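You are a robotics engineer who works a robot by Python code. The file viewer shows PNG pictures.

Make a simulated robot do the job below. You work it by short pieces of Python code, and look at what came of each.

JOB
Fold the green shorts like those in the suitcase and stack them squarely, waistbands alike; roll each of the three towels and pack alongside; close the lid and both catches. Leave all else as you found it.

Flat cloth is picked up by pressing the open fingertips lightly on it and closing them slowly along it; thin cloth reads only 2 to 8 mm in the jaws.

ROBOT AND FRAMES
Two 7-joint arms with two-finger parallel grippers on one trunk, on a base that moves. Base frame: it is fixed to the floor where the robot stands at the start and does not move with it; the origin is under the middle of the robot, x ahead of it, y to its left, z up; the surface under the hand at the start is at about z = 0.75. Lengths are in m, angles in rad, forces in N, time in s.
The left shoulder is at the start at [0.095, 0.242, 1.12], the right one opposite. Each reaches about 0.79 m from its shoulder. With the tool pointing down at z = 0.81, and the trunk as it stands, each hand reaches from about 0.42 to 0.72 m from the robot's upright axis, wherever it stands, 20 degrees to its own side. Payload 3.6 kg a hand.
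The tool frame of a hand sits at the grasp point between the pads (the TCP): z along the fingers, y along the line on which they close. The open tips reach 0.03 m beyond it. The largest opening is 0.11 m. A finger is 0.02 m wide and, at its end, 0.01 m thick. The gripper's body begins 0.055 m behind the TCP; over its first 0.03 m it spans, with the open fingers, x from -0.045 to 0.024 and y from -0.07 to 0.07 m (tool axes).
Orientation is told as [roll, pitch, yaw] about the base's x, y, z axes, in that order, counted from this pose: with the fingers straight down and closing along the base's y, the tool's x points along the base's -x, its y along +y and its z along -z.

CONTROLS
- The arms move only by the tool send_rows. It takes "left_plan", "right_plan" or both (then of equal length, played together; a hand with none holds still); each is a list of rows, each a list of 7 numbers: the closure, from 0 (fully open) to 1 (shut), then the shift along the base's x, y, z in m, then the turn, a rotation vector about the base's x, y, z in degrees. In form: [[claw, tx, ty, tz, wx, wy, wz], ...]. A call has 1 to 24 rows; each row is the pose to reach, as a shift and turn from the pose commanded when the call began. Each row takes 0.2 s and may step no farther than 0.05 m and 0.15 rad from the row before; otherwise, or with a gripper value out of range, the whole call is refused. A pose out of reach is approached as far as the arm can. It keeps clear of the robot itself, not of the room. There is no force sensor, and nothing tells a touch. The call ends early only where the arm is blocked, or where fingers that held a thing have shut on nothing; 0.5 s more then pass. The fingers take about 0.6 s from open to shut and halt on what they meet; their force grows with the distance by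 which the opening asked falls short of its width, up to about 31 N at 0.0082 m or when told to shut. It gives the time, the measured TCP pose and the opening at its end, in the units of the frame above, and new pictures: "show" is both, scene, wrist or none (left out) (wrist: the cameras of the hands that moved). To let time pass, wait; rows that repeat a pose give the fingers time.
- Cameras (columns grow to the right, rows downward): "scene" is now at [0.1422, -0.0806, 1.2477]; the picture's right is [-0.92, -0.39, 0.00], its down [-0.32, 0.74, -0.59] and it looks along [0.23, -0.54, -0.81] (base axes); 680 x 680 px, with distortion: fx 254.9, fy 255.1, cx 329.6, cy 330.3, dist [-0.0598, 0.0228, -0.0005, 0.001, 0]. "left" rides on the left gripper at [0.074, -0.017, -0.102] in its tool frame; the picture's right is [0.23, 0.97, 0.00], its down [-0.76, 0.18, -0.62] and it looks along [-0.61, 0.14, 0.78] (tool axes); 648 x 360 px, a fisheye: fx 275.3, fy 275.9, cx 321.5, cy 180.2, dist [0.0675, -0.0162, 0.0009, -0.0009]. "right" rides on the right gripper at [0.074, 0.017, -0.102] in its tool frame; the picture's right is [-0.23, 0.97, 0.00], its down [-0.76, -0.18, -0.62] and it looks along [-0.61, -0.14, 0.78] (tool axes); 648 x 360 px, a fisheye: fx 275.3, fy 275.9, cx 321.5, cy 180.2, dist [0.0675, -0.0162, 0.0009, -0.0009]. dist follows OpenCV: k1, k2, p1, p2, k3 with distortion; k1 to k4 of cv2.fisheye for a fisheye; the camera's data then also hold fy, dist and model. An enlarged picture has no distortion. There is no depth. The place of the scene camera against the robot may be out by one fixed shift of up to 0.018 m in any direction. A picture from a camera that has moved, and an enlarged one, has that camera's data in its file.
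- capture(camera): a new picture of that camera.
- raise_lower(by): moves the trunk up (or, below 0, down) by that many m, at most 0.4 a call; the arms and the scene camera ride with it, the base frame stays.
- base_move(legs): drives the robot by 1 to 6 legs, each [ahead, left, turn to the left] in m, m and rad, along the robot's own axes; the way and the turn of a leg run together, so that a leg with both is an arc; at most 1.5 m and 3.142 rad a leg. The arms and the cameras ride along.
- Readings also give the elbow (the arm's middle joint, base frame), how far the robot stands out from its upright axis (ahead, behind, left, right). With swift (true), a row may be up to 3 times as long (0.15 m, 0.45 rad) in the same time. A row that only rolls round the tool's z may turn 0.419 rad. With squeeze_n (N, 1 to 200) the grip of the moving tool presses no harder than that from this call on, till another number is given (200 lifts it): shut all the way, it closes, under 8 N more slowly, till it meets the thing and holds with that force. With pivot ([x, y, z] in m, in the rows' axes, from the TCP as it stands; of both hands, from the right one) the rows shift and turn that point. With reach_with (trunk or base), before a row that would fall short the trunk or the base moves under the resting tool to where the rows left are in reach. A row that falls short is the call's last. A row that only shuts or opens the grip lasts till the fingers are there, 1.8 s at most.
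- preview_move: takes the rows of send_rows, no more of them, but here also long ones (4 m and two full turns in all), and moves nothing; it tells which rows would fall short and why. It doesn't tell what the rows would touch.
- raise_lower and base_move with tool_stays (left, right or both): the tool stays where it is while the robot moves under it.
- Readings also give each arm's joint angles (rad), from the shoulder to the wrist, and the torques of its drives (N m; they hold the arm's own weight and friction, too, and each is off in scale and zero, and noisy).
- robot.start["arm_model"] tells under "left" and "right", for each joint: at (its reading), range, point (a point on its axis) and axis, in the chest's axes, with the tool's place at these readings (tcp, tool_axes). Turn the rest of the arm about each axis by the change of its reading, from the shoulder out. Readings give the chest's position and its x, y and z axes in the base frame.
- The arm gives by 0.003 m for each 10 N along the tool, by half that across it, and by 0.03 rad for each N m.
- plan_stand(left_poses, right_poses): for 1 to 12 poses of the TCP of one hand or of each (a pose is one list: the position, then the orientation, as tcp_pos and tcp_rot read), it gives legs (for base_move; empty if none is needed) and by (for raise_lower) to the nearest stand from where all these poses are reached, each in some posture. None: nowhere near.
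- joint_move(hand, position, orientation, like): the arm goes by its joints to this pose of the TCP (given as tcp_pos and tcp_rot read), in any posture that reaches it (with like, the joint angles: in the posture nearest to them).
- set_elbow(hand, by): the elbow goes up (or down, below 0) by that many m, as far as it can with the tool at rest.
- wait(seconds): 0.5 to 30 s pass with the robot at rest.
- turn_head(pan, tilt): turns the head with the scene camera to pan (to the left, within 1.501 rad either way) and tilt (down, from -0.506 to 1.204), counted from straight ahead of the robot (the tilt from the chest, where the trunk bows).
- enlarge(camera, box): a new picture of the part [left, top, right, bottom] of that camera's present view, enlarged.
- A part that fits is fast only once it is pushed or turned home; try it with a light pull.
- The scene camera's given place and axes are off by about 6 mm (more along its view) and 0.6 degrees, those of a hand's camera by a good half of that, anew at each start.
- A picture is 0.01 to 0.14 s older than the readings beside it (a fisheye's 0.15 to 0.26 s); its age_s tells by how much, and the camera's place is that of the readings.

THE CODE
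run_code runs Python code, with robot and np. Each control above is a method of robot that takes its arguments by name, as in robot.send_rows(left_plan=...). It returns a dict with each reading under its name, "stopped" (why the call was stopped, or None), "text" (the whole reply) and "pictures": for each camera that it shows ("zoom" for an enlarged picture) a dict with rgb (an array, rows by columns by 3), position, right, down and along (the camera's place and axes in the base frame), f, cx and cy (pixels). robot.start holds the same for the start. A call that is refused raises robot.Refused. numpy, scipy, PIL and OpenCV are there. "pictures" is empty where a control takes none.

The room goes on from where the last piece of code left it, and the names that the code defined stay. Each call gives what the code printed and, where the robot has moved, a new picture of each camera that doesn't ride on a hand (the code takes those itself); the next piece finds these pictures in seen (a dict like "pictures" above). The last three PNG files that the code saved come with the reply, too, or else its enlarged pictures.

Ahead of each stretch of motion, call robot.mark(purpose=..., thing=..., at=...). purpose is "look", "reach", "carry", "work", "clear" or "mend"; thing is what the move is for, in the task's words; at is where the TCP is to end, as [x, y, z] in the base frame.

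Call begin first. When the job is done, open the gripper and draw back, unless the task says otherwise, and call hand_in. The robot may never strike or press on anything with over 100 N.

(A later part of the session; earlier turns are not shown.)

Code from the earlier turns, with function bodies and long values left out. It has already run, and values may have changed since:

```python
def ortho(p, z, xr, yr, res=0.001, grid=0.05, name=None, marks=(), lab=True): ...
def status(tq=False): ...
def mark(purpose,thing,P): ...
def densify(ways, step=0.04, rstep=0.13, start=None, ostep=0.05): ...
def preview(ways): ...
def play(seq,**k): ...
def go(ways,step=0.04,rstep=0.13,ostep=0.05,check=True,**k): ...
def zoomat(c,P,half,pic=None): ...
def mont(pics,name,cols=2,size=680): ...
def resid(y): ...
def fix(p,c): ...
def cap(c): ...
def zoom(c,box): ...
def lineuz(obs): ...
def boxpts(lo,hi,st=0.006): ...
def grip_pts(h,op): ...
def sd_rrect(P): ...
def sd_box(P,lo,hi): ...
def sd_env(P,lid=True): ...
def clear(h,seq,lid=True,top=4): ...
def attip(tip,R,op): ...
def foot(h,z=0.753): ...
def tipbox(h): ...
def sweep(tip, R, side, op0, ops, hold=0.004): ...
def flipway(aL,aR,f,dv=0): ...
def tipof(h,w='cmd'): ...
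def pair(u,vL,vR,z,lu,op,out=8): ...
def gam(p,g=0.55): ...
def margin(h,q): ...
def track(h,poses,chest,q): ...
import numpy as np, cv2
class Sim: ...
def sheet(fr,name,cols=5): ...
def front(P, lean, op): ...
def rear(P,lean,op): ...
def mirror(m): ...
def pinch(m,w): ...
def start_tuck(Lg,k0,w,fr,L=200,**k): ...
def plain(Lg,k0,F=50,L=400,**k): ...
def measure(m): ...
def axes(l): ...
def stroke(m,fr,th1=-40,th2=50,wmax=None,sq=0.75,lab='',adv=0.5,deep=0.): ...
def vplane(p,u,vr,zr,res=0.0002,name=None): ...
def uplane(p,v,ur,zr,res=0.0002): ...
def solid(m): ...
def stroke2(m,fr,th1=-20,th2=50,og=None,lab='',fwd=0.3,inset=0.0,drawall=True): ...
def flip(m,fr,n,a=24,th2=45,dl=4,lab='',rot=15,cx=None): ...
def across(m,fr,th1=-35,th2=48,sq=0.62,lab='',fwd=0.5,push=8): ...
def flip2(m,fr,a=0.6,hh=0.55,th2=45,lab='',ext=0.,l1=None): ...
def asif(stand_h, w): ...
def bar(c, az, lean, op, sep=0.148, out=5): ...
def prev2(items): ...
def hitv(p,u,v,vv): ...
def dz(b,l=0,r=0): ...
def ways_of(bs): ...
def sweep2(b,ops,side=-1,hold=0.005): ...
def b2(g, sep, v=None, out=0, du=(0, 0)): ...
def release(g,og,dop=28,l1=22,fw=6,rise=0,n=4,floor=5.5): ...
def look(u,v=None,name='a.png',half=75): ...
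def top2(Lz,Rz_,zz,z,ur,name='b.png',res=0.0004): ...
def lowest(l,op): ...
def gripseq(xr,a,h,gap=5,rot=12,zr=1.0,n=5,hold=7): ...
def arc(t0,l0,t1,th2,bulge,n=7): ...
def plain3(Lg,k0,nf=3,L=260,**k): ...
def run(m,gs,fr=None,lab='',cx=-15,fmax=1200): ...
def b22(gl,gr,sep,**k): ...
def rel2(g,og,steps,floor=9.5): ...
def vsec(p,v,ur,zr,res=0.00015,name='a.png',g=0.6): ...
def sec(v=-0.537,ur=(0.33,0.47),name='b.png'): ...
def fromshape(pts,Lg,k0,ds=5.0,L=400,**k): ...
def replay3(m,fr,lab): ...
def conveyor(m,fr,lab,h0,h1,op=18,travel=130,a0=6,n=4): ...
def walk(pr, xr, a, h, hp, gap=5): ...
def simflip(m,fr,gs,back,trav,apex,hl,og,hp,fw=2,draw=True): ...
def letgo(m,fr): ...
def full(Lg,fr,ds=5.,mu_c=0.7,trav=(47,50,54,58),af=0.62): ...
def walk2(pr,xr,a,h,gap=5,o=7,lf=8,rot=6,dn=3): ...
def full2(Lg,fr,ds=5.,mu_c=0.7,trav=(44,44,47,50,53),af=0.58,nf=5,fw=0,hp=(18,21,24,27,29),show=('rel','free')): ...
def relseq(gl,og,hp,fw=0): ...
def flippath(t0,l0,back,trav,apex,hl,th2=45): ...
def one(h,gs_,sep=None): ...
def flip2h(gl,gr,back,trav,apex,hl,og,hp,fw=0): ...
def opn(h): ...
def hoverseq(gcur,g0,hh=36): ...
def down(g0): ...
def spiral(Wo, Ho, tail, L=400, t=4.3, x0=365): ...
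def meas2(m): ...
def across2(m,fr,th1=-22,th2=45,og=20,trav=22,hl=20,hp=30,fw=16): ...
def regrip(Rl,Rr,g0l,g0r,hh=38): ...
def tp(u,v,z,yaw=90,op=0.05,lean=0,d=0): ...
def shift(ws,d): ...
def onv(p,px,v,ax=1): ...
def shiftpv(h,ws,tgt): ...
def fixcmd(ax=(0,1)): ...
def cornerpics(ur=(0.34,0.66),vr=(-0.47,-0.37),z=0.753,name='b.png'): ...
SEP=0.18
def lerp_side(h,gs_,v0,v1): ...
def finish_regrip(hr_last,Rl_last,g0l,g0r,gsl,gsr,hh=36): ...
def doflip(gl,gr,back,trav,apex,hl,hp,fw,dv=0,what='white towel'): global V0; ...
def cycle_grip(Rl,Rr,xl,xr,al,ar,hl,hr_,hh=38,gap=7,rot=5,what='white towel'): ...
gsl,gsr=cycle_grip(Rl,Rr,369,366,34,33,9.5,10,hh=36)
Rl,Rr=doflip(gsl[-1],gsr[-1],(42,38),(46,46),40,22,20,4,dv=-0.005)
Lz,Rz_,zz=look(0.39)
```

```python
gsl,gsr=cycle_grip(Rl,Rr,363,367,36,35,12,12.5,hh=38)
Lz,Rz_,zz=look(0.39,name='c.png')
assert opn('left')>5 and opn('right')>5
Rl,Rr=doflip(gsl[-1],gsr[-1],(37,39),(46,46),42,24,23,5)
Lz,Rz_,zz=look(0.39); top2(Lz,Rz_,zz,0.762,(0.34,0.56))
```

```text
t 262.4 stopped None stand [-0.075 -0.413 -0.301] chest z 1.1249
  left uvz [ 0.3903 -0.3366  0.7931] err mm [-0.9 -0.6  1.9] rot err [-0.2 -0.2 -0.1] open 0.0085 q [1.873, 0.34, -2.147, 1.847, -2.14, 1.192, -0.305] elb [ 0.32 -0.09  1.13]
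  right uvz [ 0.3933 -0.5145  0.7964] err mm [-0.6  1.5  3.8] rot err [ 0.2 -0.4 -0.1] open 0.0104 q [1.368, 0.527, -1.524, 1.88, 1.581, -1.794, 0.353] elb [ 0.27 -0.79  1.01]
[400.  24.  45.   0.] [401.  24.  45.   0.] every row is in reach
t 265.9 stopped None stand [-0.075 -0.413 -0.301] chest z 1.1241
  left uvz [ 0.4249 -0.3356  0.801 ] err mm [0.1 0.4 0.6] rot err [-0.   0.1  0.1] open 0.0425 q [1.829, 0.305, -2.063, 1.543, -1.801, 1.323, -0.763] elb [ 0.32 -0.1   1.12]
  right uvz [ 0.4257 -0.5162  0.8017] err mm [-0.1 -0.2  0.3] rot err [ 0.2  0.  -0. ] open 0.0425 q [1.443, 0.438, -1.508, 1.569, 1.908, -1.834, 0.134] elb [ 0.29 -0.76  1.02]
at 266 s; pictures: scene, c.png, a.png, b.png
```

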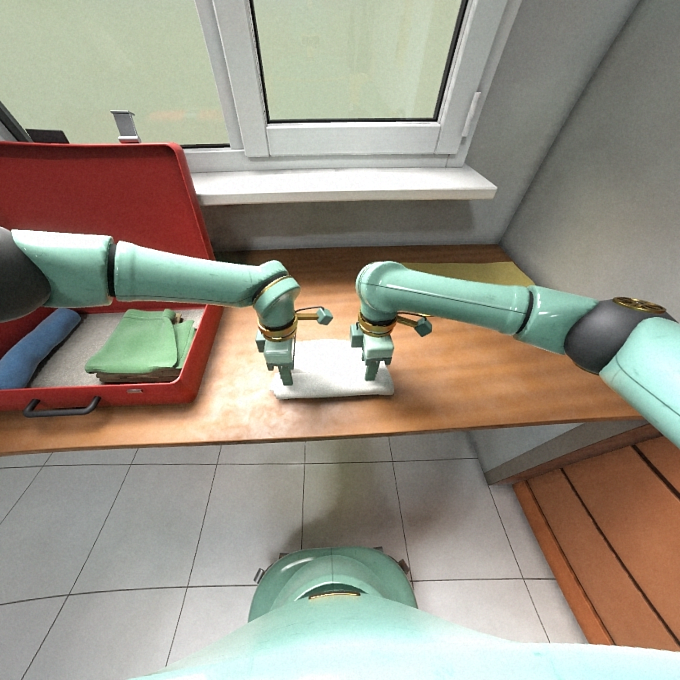

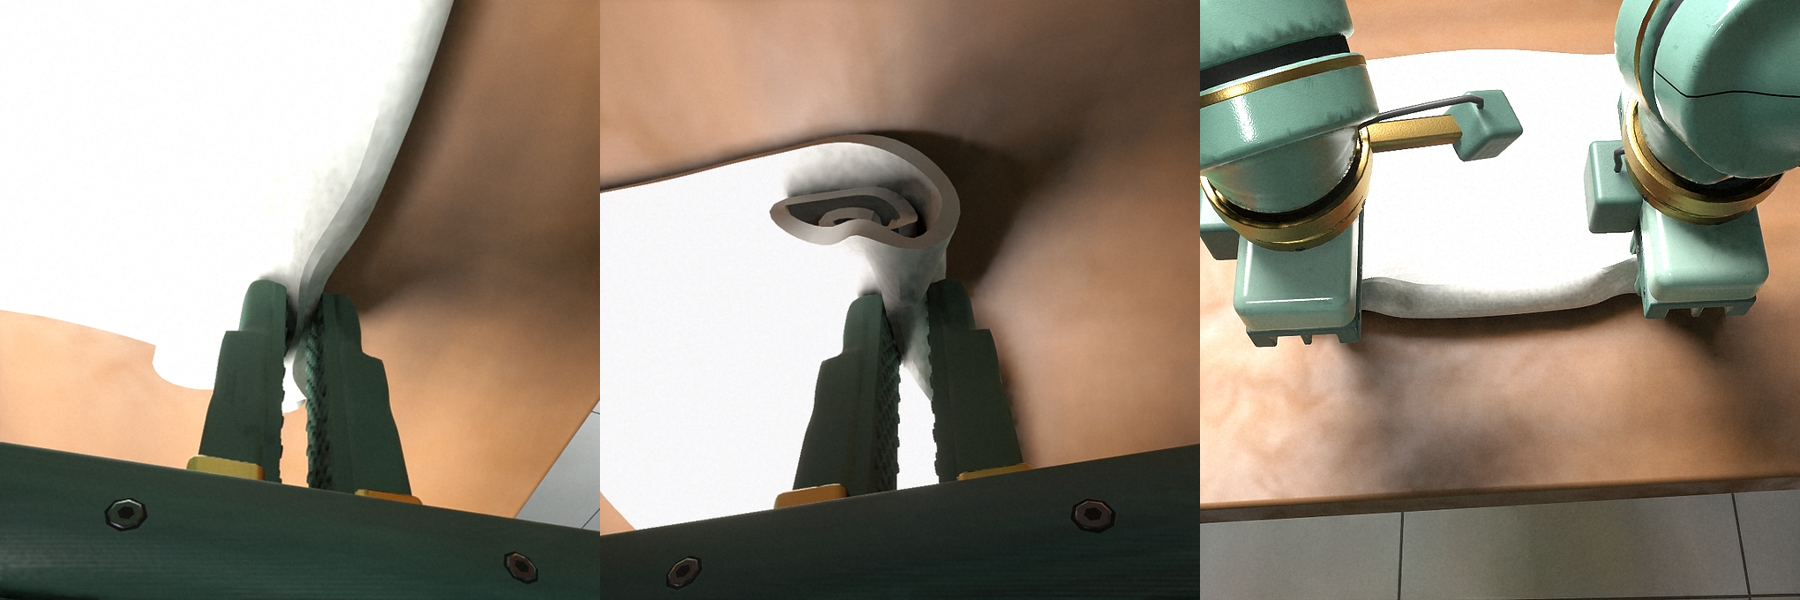

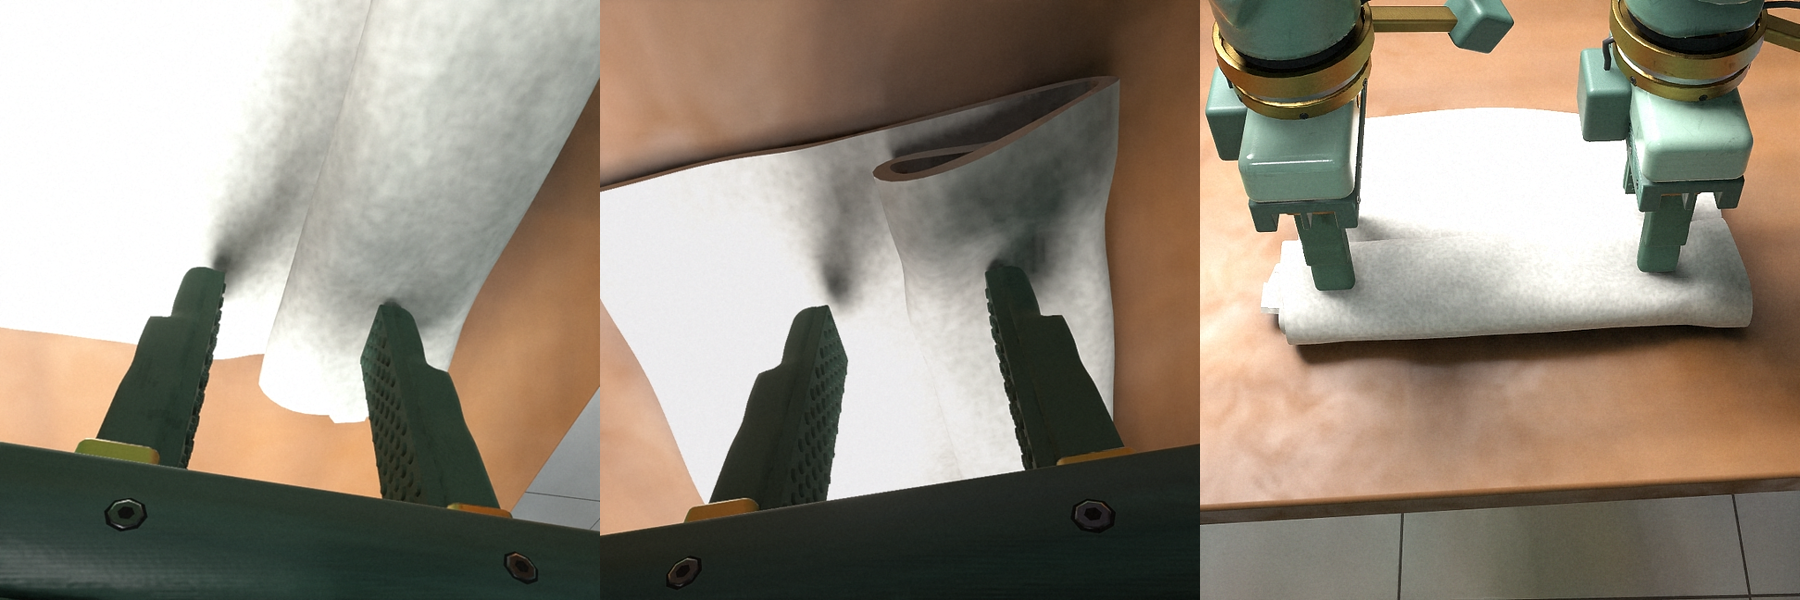

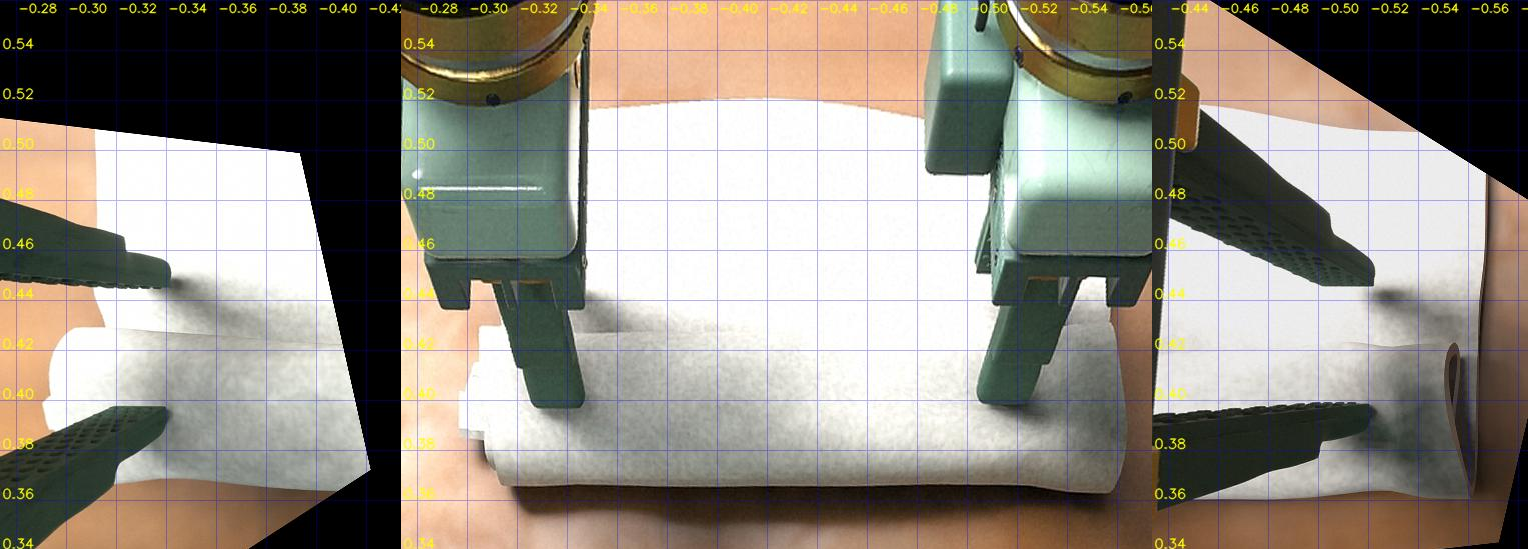

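```python
gsl,gsr=cycle_grip(Rl,Rr,364,361,39,40,14,15,hh=42,rot=4)
Lz,Rz_,zz=look(0.39,name='c.png')
assert opn('left')>5 and opn('right')>5
Rl,Rr=doflip(gsl[-1],gsr[-1],(42,40),(49,48),45,26,27,6)
Lz,Rz_,zz=look(0.39); top2(Lz,Rz_,zz,0.762,(0.34,0.52))
```

```text
t 270.4 stopped None stand [-0.075 -0.413 -0.301] chest z 1.1242
  left uvz [ 0.3932 -0.3365  0.7953] err mm [-0.9 -0.5  2.4] rot err [-0.2 -0.2 -0.1] open 0.0088 q [1.873, 0.347, -2.14, 1.868, -2.197, 1.208, -0.274] elb [ 0.32 -0.09  1.13]
  right uvz [ 0.3906 -0.5154  0.7972] err mm [-1.1  0.6  2.5] rot err [0.4 0.1 0.3] open 0.0121 q [1.408, 0.541, -1.58, 1.915, 1.548, -1.745, 0.37] elb [ 0.28 -0.79  1.02]
[402.  26.  45.   0.] [401.  26.  45.   0.] every row is in reach
t 273.4 stopped None stand [-0.075 -0.413 -0.301] chest z 1.1249
  left uvz [ 0.4284 -0.3349  0.8047] err mm [0.4 1.1 0.3] rot err [-0.  -0.1 -0.1] open 0.0434 q [1.822, 0.312, -2.042, 1.532, -1.819, 1.346, -0.782] elb [ 0.32 -0.1   1.12]
  right uvz [ 0.427  -0.5158  0.8052] err mm [ 0.   0.2 -0.2] rot err [0.3 0.  0.1] open 0.0434 q [1.431, 0.436, -1.482, 1.567, 1.909, -1.862, 0.14] elb [ 0.29 -0.76  1.02]
at 273 s; pictures: scene, c.png, a.png, b.png
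```

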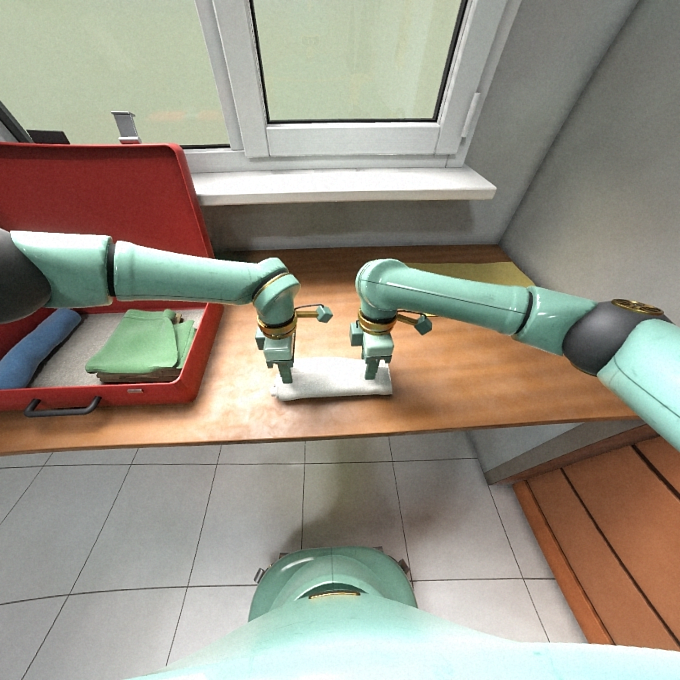

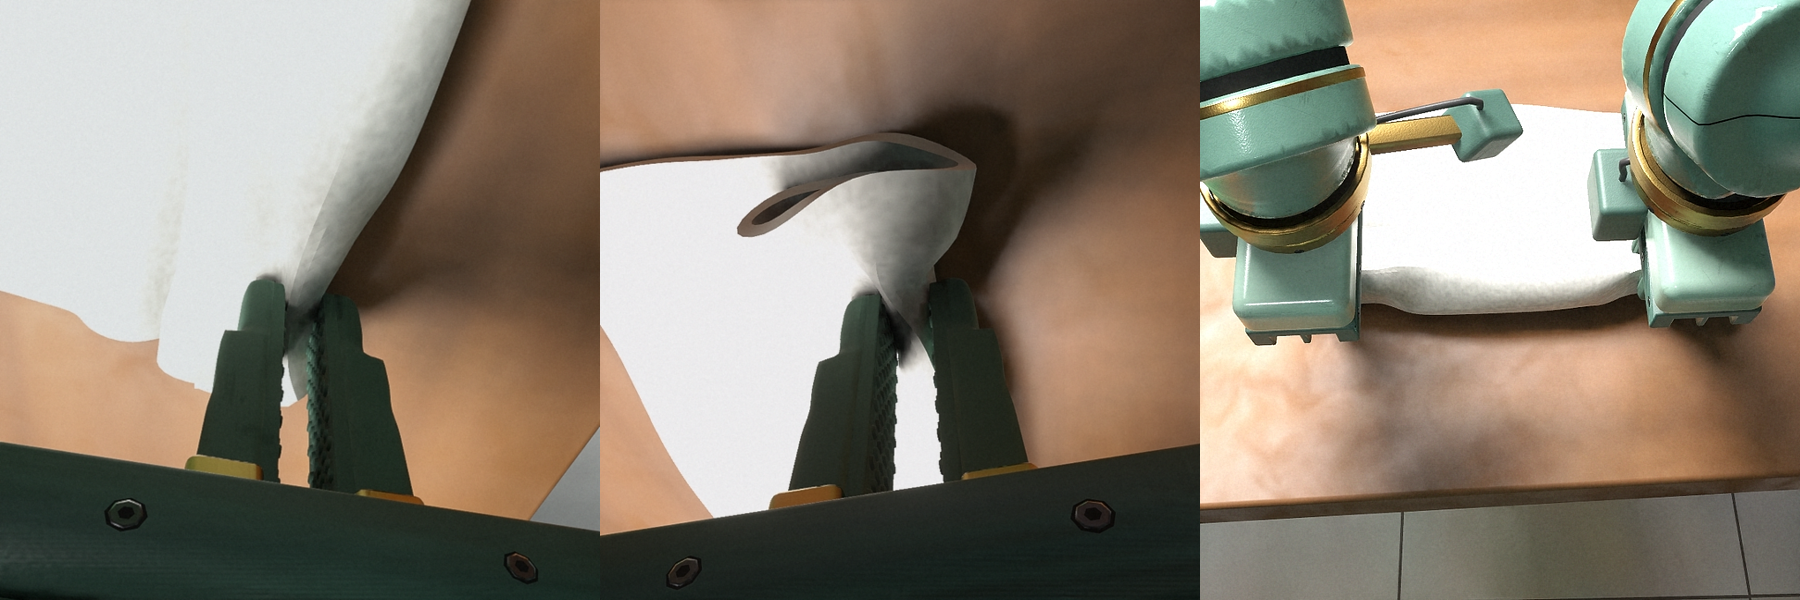

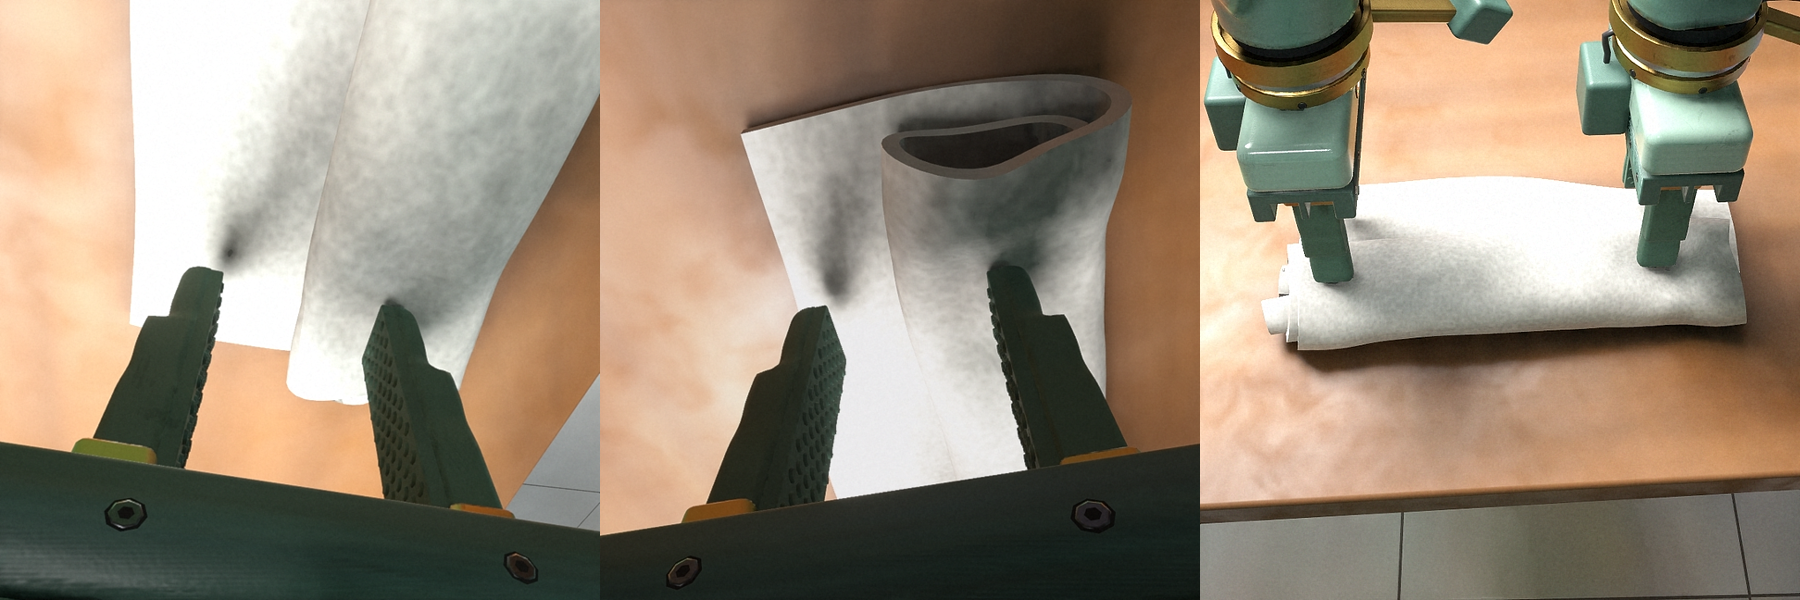

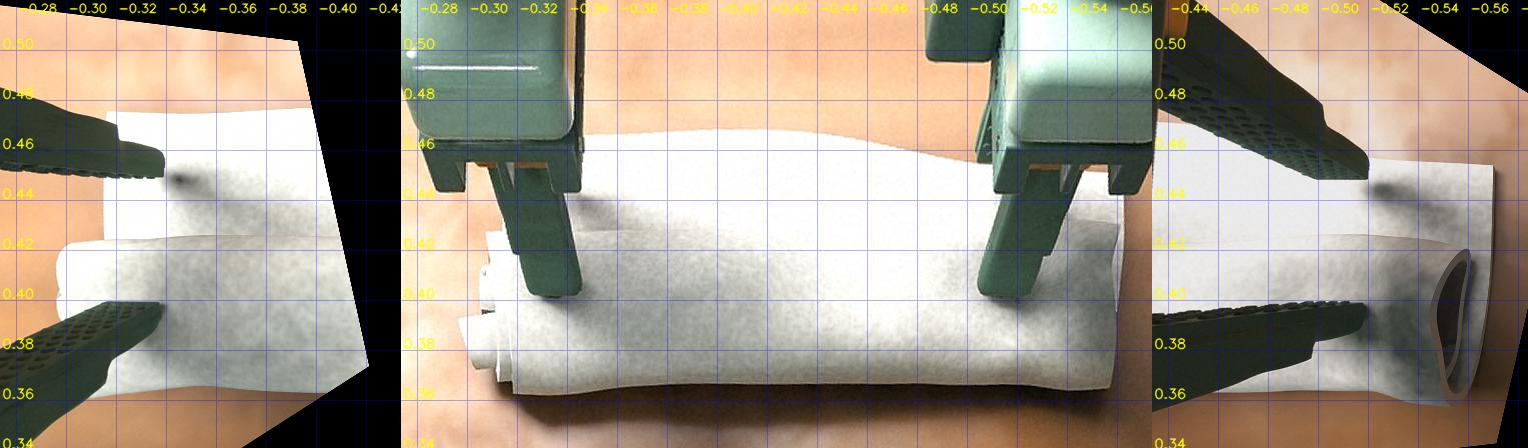

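```python
gsl,gsr=cycle_grip(Rl,Rr,361,360,39,41,14,15.5,hh=44,rot=4)
Lz,Rz_,zz=look(0.39,name='c.png')
assert opn('left')>5 and opn('right')>5
Rl,Rr=doflip(gsl[-1],gsr[-1],(46,41),(56,50),46,28,31,10)
Lz,Rz_,zz=look(0.39); top2(Lz,Rz_,zz,0.762,(0.34,0.50))
```

```text
t 277.7 stopped None stand [-0.075 -0.413 -0.301] chest z 1.1238
  left uvz [ 0.3896 -0.3363  0.7966] err mm [-1.5 -0.3  3.7] rot err [-0.4 -0.1 -0.2] open 0.0148 q [1.874, 0.353, -2.138, 1.881, -2.203, 1.211, -0.267] elb [ 0.32 -0.09  1.13]
  right uvz [ 0.3899 -0.5149  0.8004] err mm [-1.7  1.1  5.2] rot err [ 0.5 -0.2  0.2] open 0.0133 q [1.393, 0.541, -1.555, 1.925, 1.546, -1.772, 0.38] elb [ 0.27 -0.79  1.01]
[402.  28.  45.   0.] [402.  28.  45.   0.] every row is in reach
t 280.8 stopped None stand [-0.075 -0.413 -0.301] chest z 1.1243
  left uvz [ 0.433  -0.3352  0.809 ] err mm [0.5 0.8 0.7] rot err [ 0.  0. -0.] open 0.0466 q [1.829, 0.307, -2.037, 1.515, -1.806, 1.358, -0.801] elb [ 0.32 -0.11  1.12]
  right uvz [ 0.4322 -0.5159  0.8097] err mm [-0.3  0.1  0.4] rot err [0.3 0.  0.1] open 0.0473 q [1.428, 0.428, -1.456, 1.548, 1.92, -1.888, 0.136] elb [ 0.29 -0.76  1.02]
at 281 s; pictures: scene, c.png, a.png, b.png
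```

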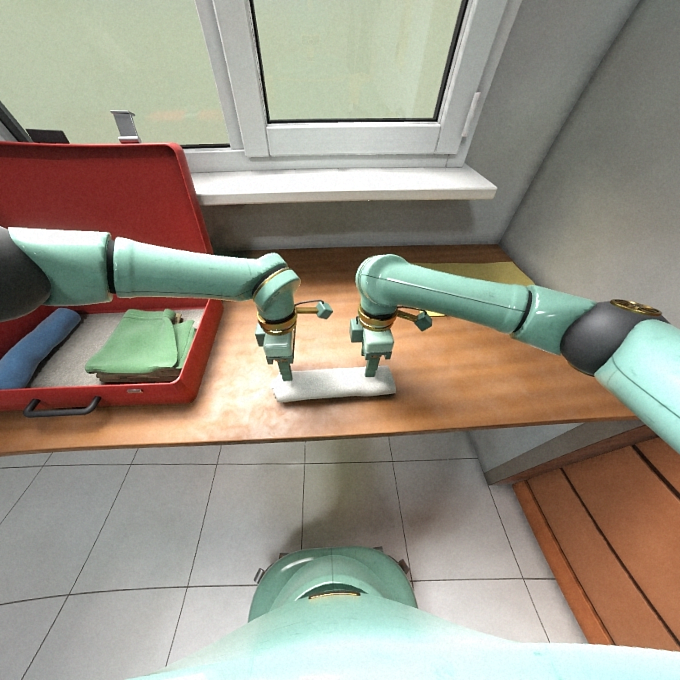

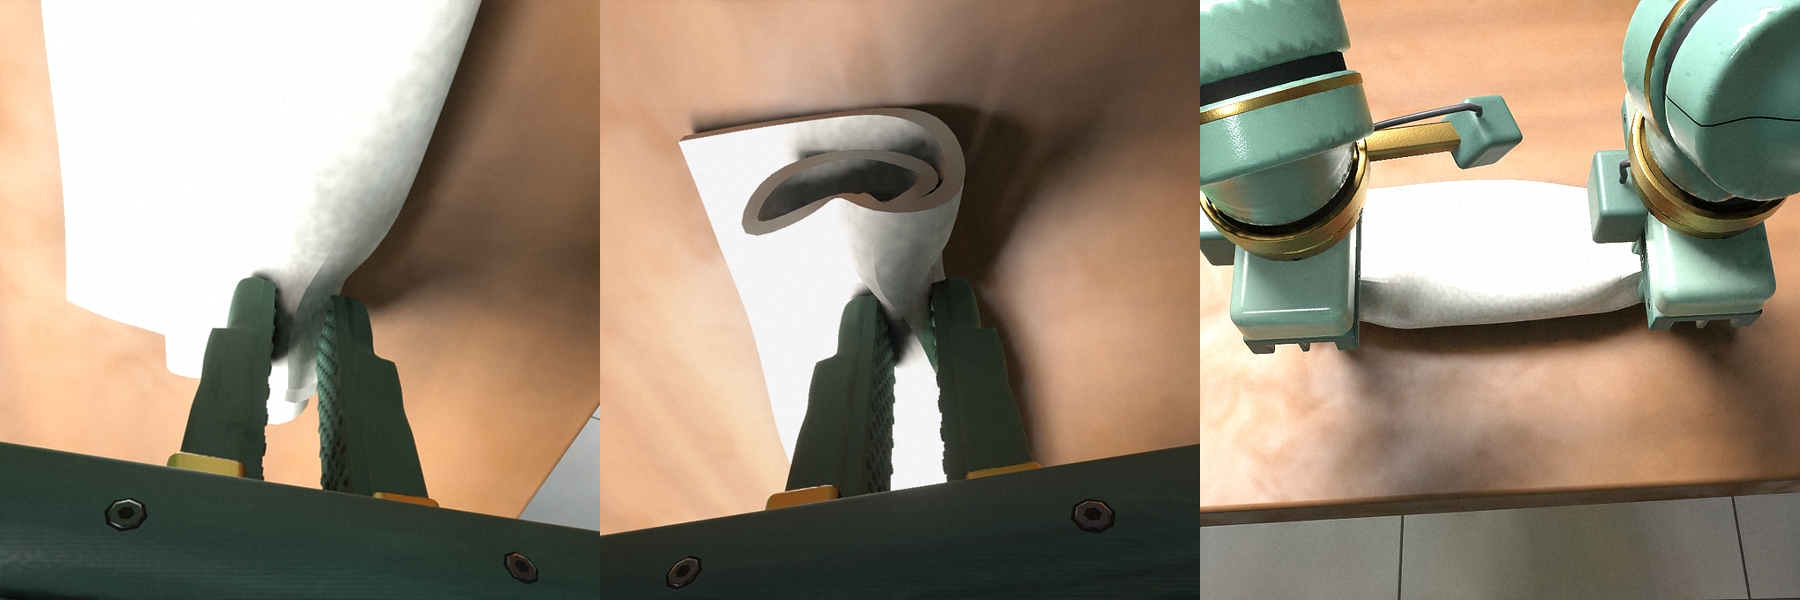

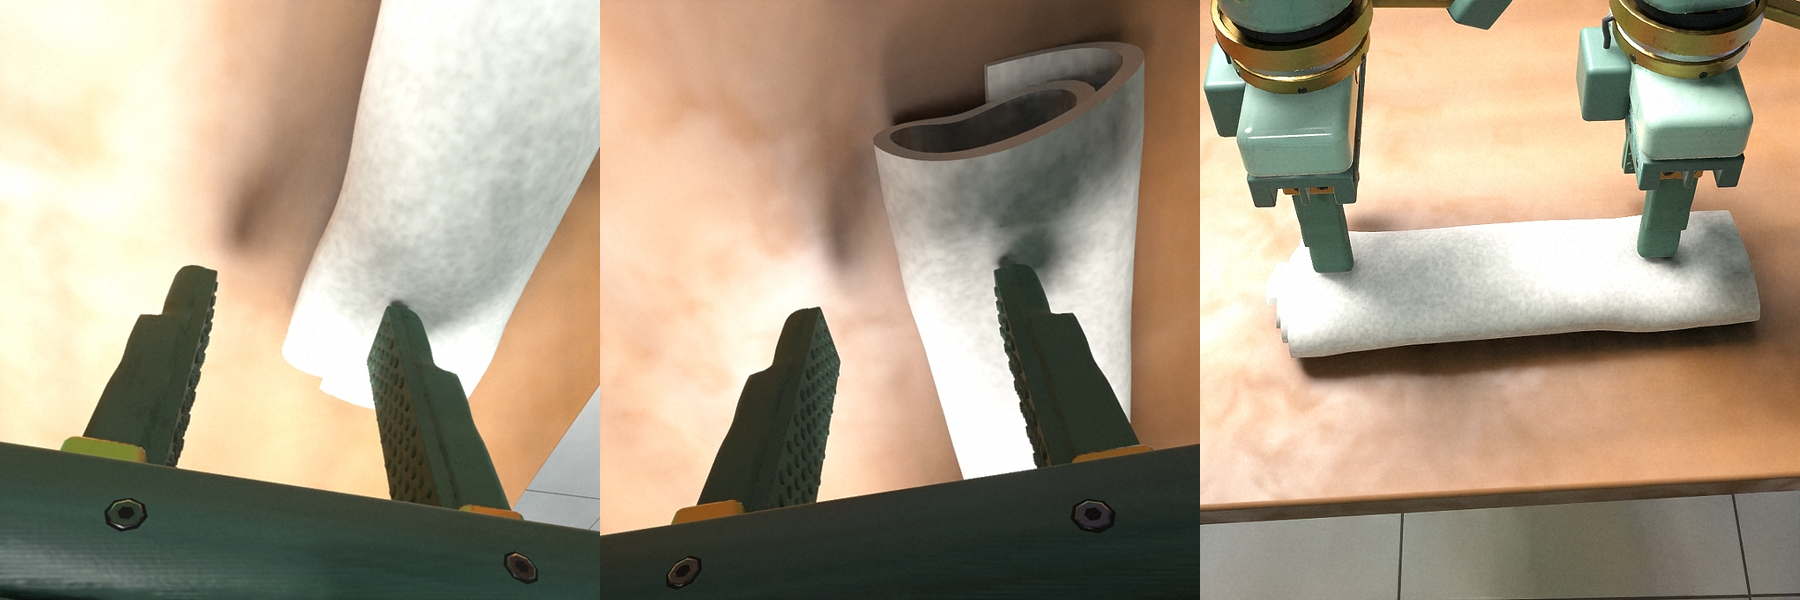

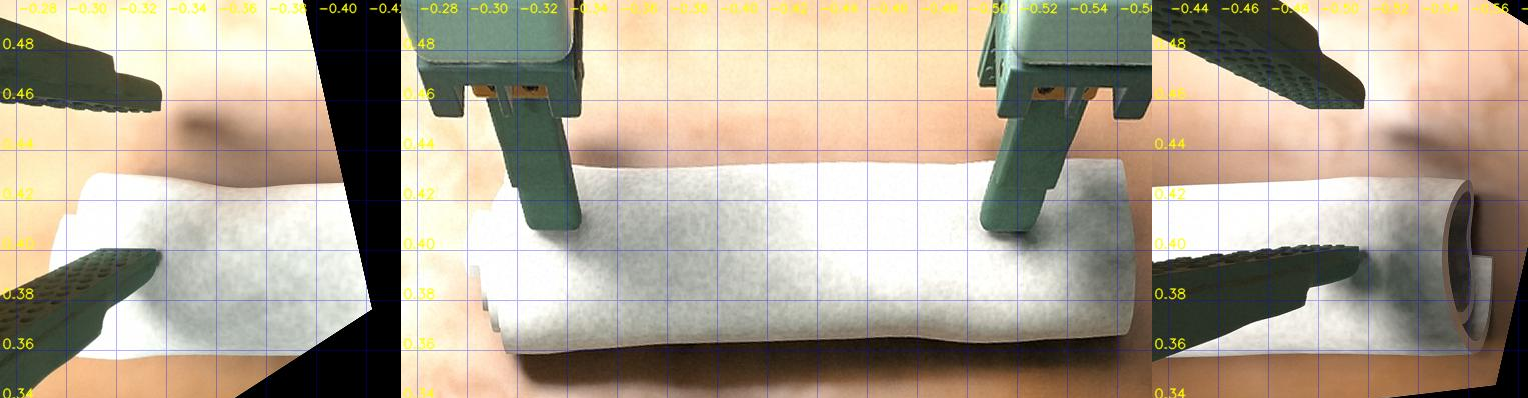

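```python
wl=[b2(Rl[-1]+[0,22,0,6],SEP)[0],tp(0.408,-0.382,0.824,90,0.075),tp(0.396,-0.434,0.812,90,0.092)]
wr=[b2(Rr[-1]+[0,22,0,0],SEP)[1],tp(0.42,-0.59,0.84,80,0.046),tp(0.41,-0.66,0.89,60,0.046)]
mark('reach','white towel',tp(0.396,-0.434,0.752)[0])
go({'left':wl,'right':wr},step=0.04); status()
Lz=zoom('left',[160,0,490,330]); zz=zoomat('scene',[0.40,-0.434,0.77],70); mont([Lz,zz],'a.png',cols=2,size=700)
ortho(zz,0.768,(0.33,0.48),(-0.59,-0.28),res=0.0004,grid=0.02,name='b.png'); ortho(Lz,0.768,(0.33,0.48),(-0.59,-0.28),res=0.0004,grid=0.02,name='c.png')
```

```text
t 283.0 stopped None stand [-0.075 -0.413 -0.301] chest z 1.1243
  left uvz [ 0.3961 -0.4329  0.841 ] err mm [ 0.1  1.1 -1. ] rot err [0.1 0.  0.1] open 0.0916 q [1.874, 0.093, -1.972, 1.553, -1.862, 1.4, -0.543] elb [ 0.33 -0.17  1.14]
  right uvz [ 0.4108 -0.6605  0.9192] err mm [ 0.8 -0.5 -0.8] rot err [ 0.2 -0.2  0.1] open 0.0472 q [1.674, 0.908, -1.466, 1.904, 2.154, -1.96, 0.581] elb [ 0.23 -0.89  1.1 ]
at 283 s; pictures: scene, a.png, b.png, c.png
```

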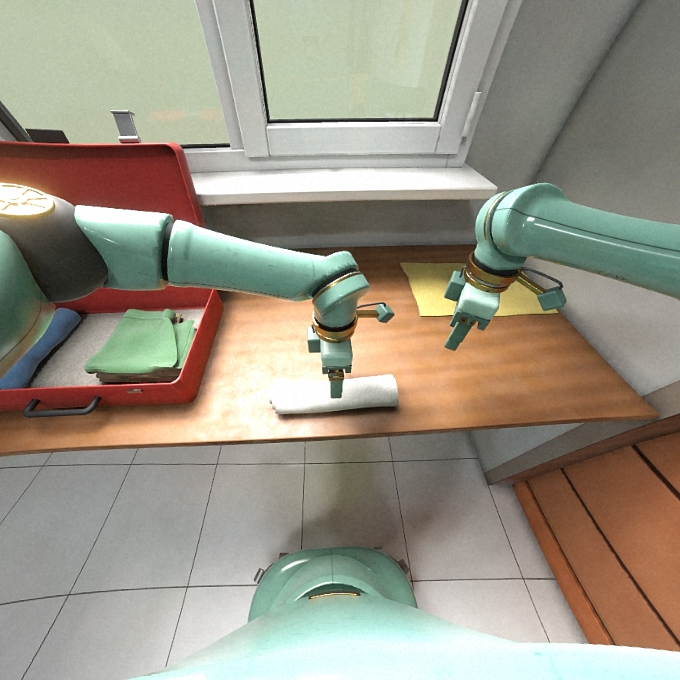

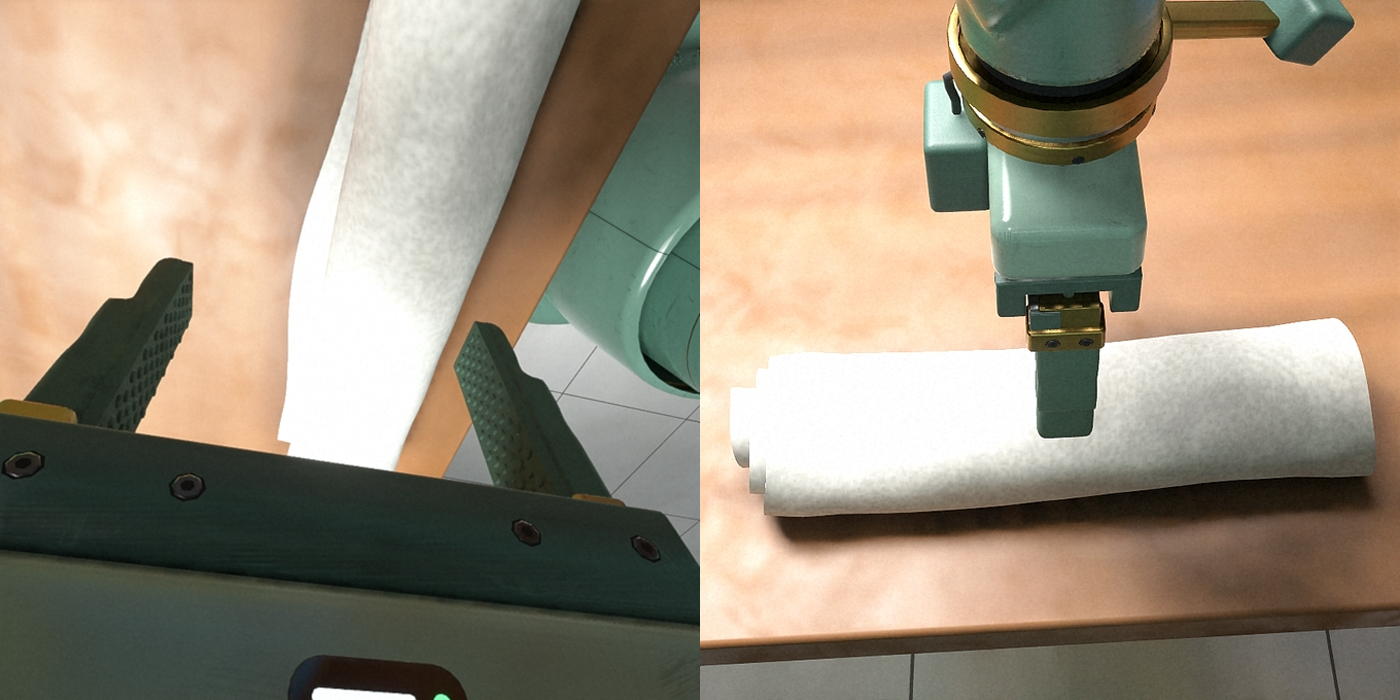

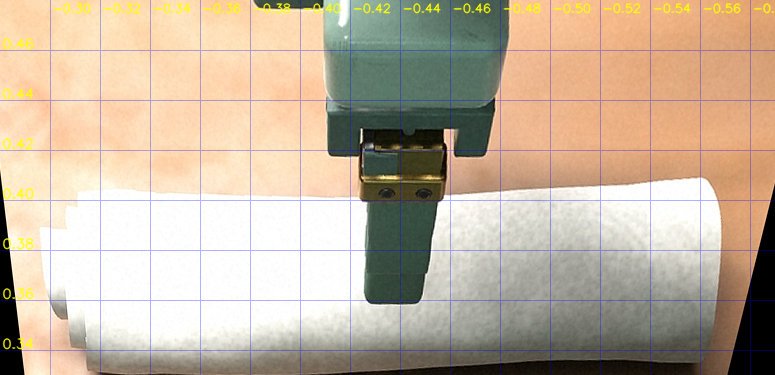

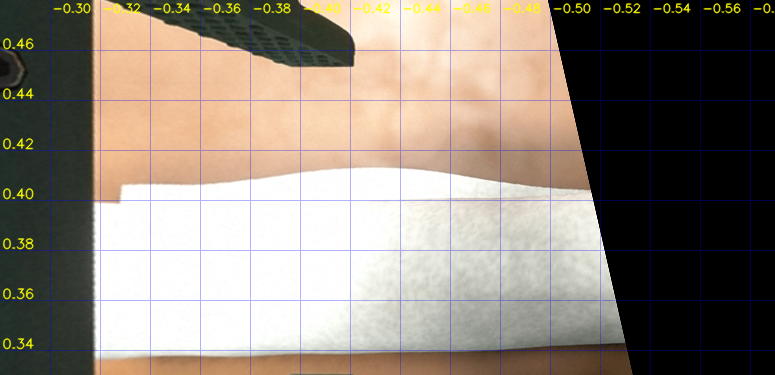

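```python
V0=-0.437
g0r,gsr=gripseq(337,41,15.5,gap=7,rot=4,n=6); g0l,gsl=gripseq(333,41,15,gap=7,rot=4,n=6)
f_,up=axes(g0l[2]); ghl=g0l+np.r_[up*48,0,2]; ghr=g0r+np.r_[up*48,0,2]
wl=[tp(0.37,-0.385,0.812,90,0.07,0),b2(ghl,SEP)[0]]; wr=[tp(0.375,-0.585,0.835,80,0.05),b2(ghr,SEP)[1]]
pin={**one('left',down(g0l)+gsl),**one('right',down(g0r)+gsr)}
print(preview({'left':wl+pin['left'],'right':wr+pin['right']}))
mark('mend','white towel',b2(g0r,SEP)[1][0])
sq=densify({'left':wl,'right':wr},0.04,0.13); print(len(sq['left']))
play({h:sq[h]+pin[h] for h in sq}); status()
Lz,Rz_,zz=look(0.38,name='c.png')
```

```text
every row is in reach
6
t 286.6 stopped None stand [-0.075 -0.413 -0.301] chest z 1.1242
  left uvz [ 0.3637 -0.3475  0.7965] err mm [-1.2 -0.5  2.7] rot err [-0.  -0.3 -0.1] open 0.0108 q [1.874, 0.321, -2.142, 1.958, -2.272, 1.253, -0.157] elb [ 0.32 -0.1   1.13]
  right uvz [ 0.3675 -0.526   0.7992] err mm [-1.1  1.   4. ] rot err [ 0.3 -0.2 -0. ] open 0.0117 q [1.36, 0.592, -1.548, 2.023, 1.531, -1.813, 0.442] elb [ 0.26 -0.81  1.01]
at 287 s; pictures: scene, c.png
```

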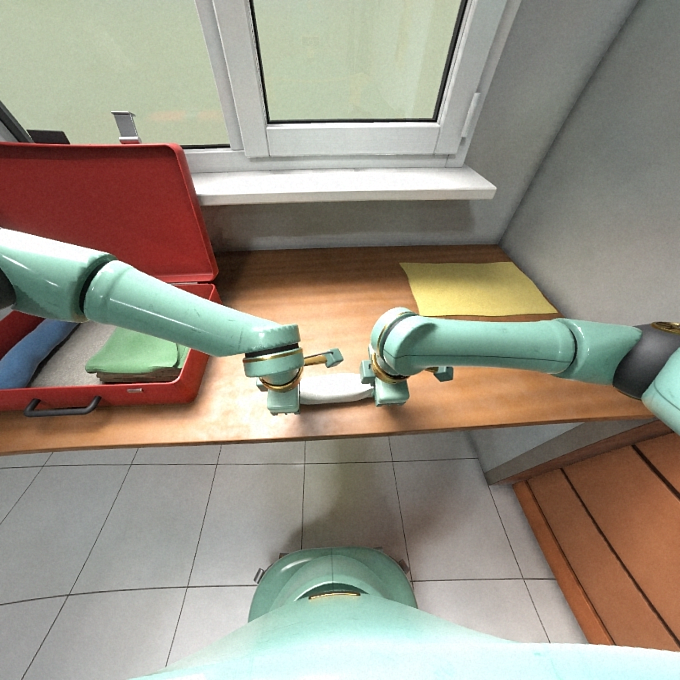

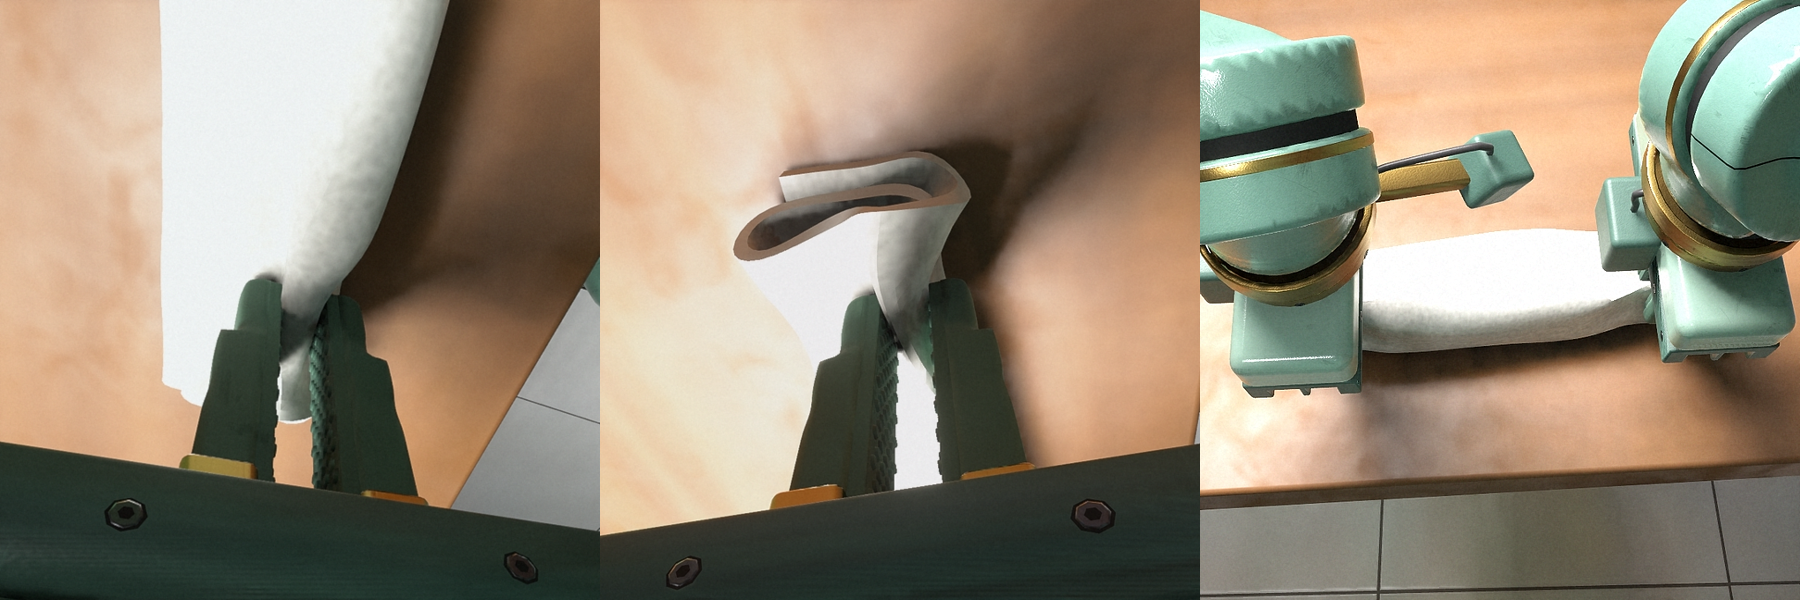

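```python
Rl,Rr=doflip(gsl[-1],gsr[-1],(11,10),(47,42),41,28,31,6)
Lz,Rz_,zz=look(0.39); top2(Lz,Rz_,zz,0.762,(0.34,0.50))
```

```text
[402.  28.  45.   0.] [402.  28.  45.   0.] every row is in reach
t 289.8 stopped None stand [-0.075 -0.413 -0.301] chest z 1.1243
  left uvz [ 0.4285 -0.3467  0.8091] err mm [0.4 0.3 0.7] rot err [-0.1  0.  -0.2] open 0.0446 q [1.838, 0.279, -2.047, 1.518, -1.791, 1.342, -0.775] elb [ 0.32 -0.11  1.12]
  right uvz [ 0.4288 -0.5269  0.8098] err mm [0.7 0.1 0.4] rot err [0.1 0.1 0.2] open 0.0445 q [1.414, 0.463, -1.44, 1.581, 1.92, -1.908, 0.14] elb [ 0.29 -0.77  1.02]
at 290 s; pictures: scene, a.png, b.png
```

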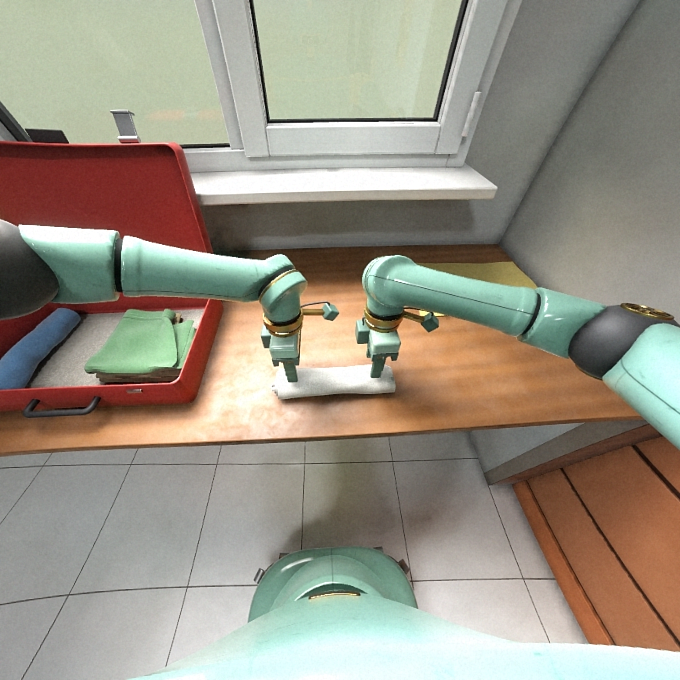

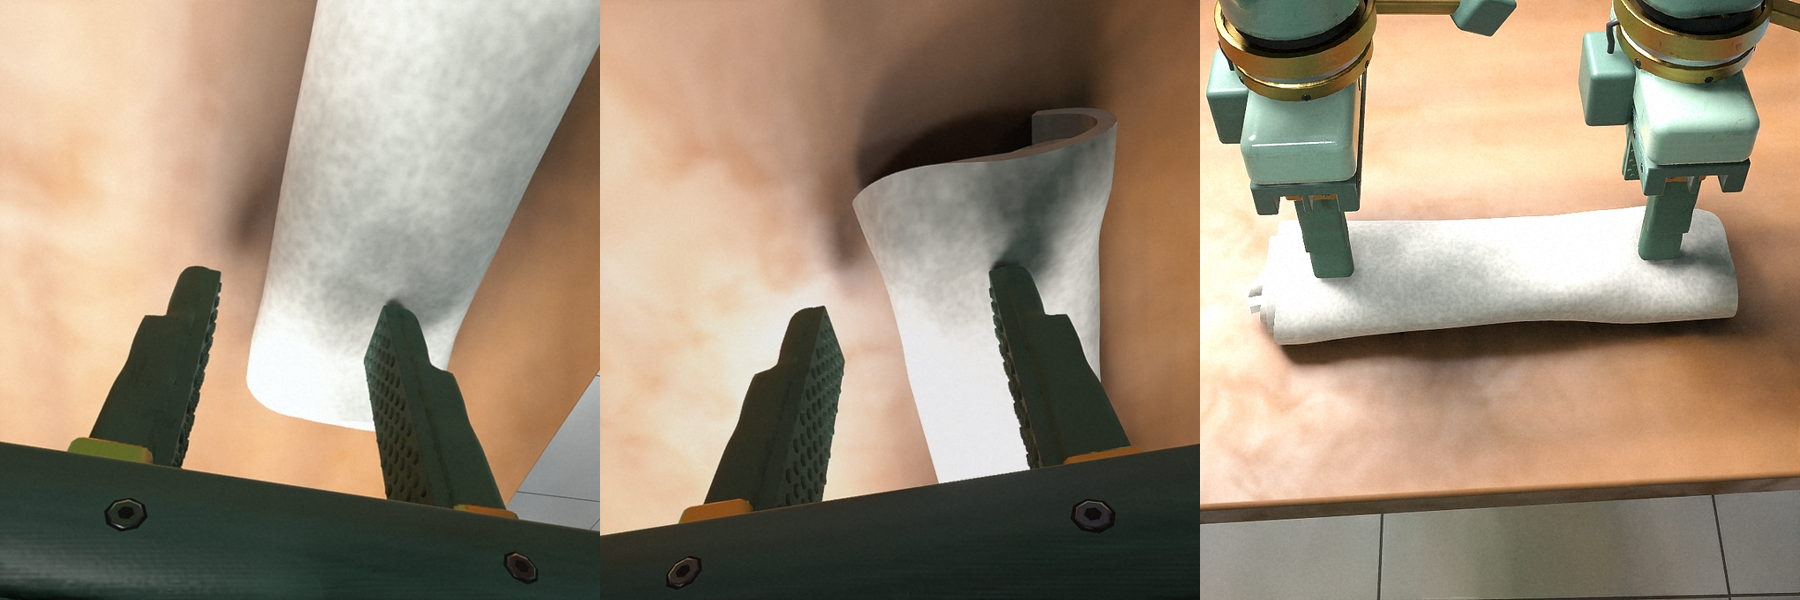

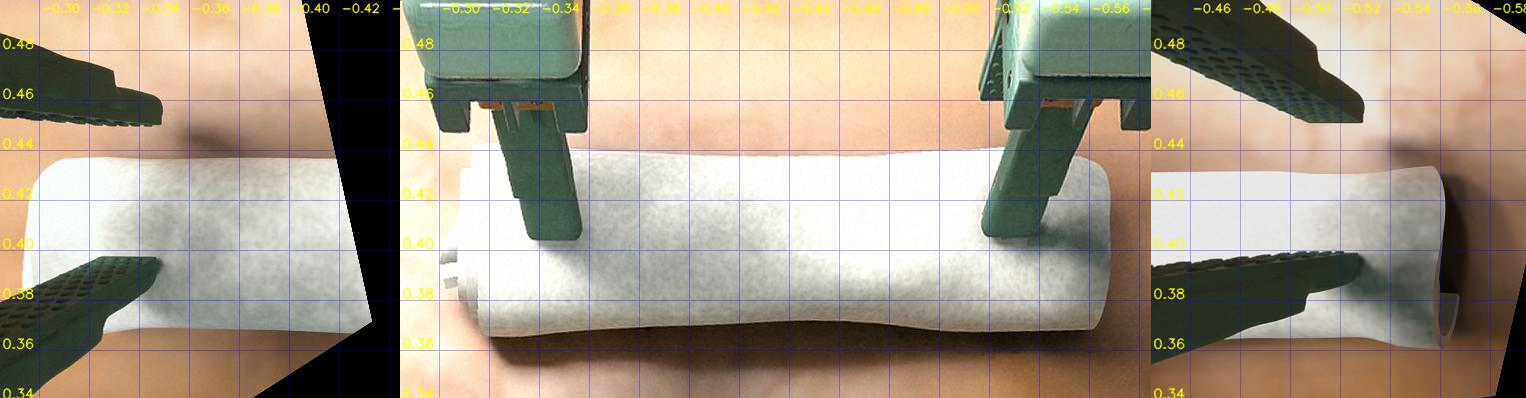

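```python
wl=[b2(Rl[-1]+[0,22,0,6],SEP)[0],tp(0.408,-0.392,0.824,90,0.075),tp(0.398,-0.436,0.812,90,0.092)]
wr=[b2(Rr[-1]+[0,22,0,0],SEP)[1],tp(0.42,-0.60,0.84,80,0.046),tp(0.41,-0.665,0.89,60,0.046)]
mark('reach','white towel',tp(0.398,-0.436,0.752)[0])
go({'left':wl,'right':wr},step=0.04); status()
Lz=zoom('left',[160,0,490,330]); zz=zoomat('scene',[0.40,-0.434,0.77],70); mont([Lz,zz],'a.png',cols=2,size=700)
ortho(zz,0.768,(0.32,0.47),(-0.59,-0.28),res=0.0004,grid=0.02,name='b.png'); ortho(Lz,0.768,(0.32,0.47),(-0.59,-0.28),res=0.0004,grid=0.02,name='c.png')
```

```text
t 291.9 stopped None stand [-0.075 -0.413 -0.301] chest z 1.1243
  left uvz [ 0.3988 -0.4357  0.8413] err mm [ 0.8  0.3 -0.7] rot err [0.2 0.1 0.1] open 0.0916 q [1.885, 0.077, -1.988, 1.532, -1.834, 1.386, -0.553] elb [ 0.33 -0.18  1.14]
  right uvz [ 0.41   -0.6654  0.9195] err mm [ 0.  -0.4 -0.5] rot err [0.1 0.1 0.1] open 0.0445 q [1.66, 0.916, -1.449, 1.904, 2.161, -1.979, 0.581] elb [ 0.23 -0.89  1.1 ]
at 292 s; pictures: scene, a.png, b.png, c.png
```

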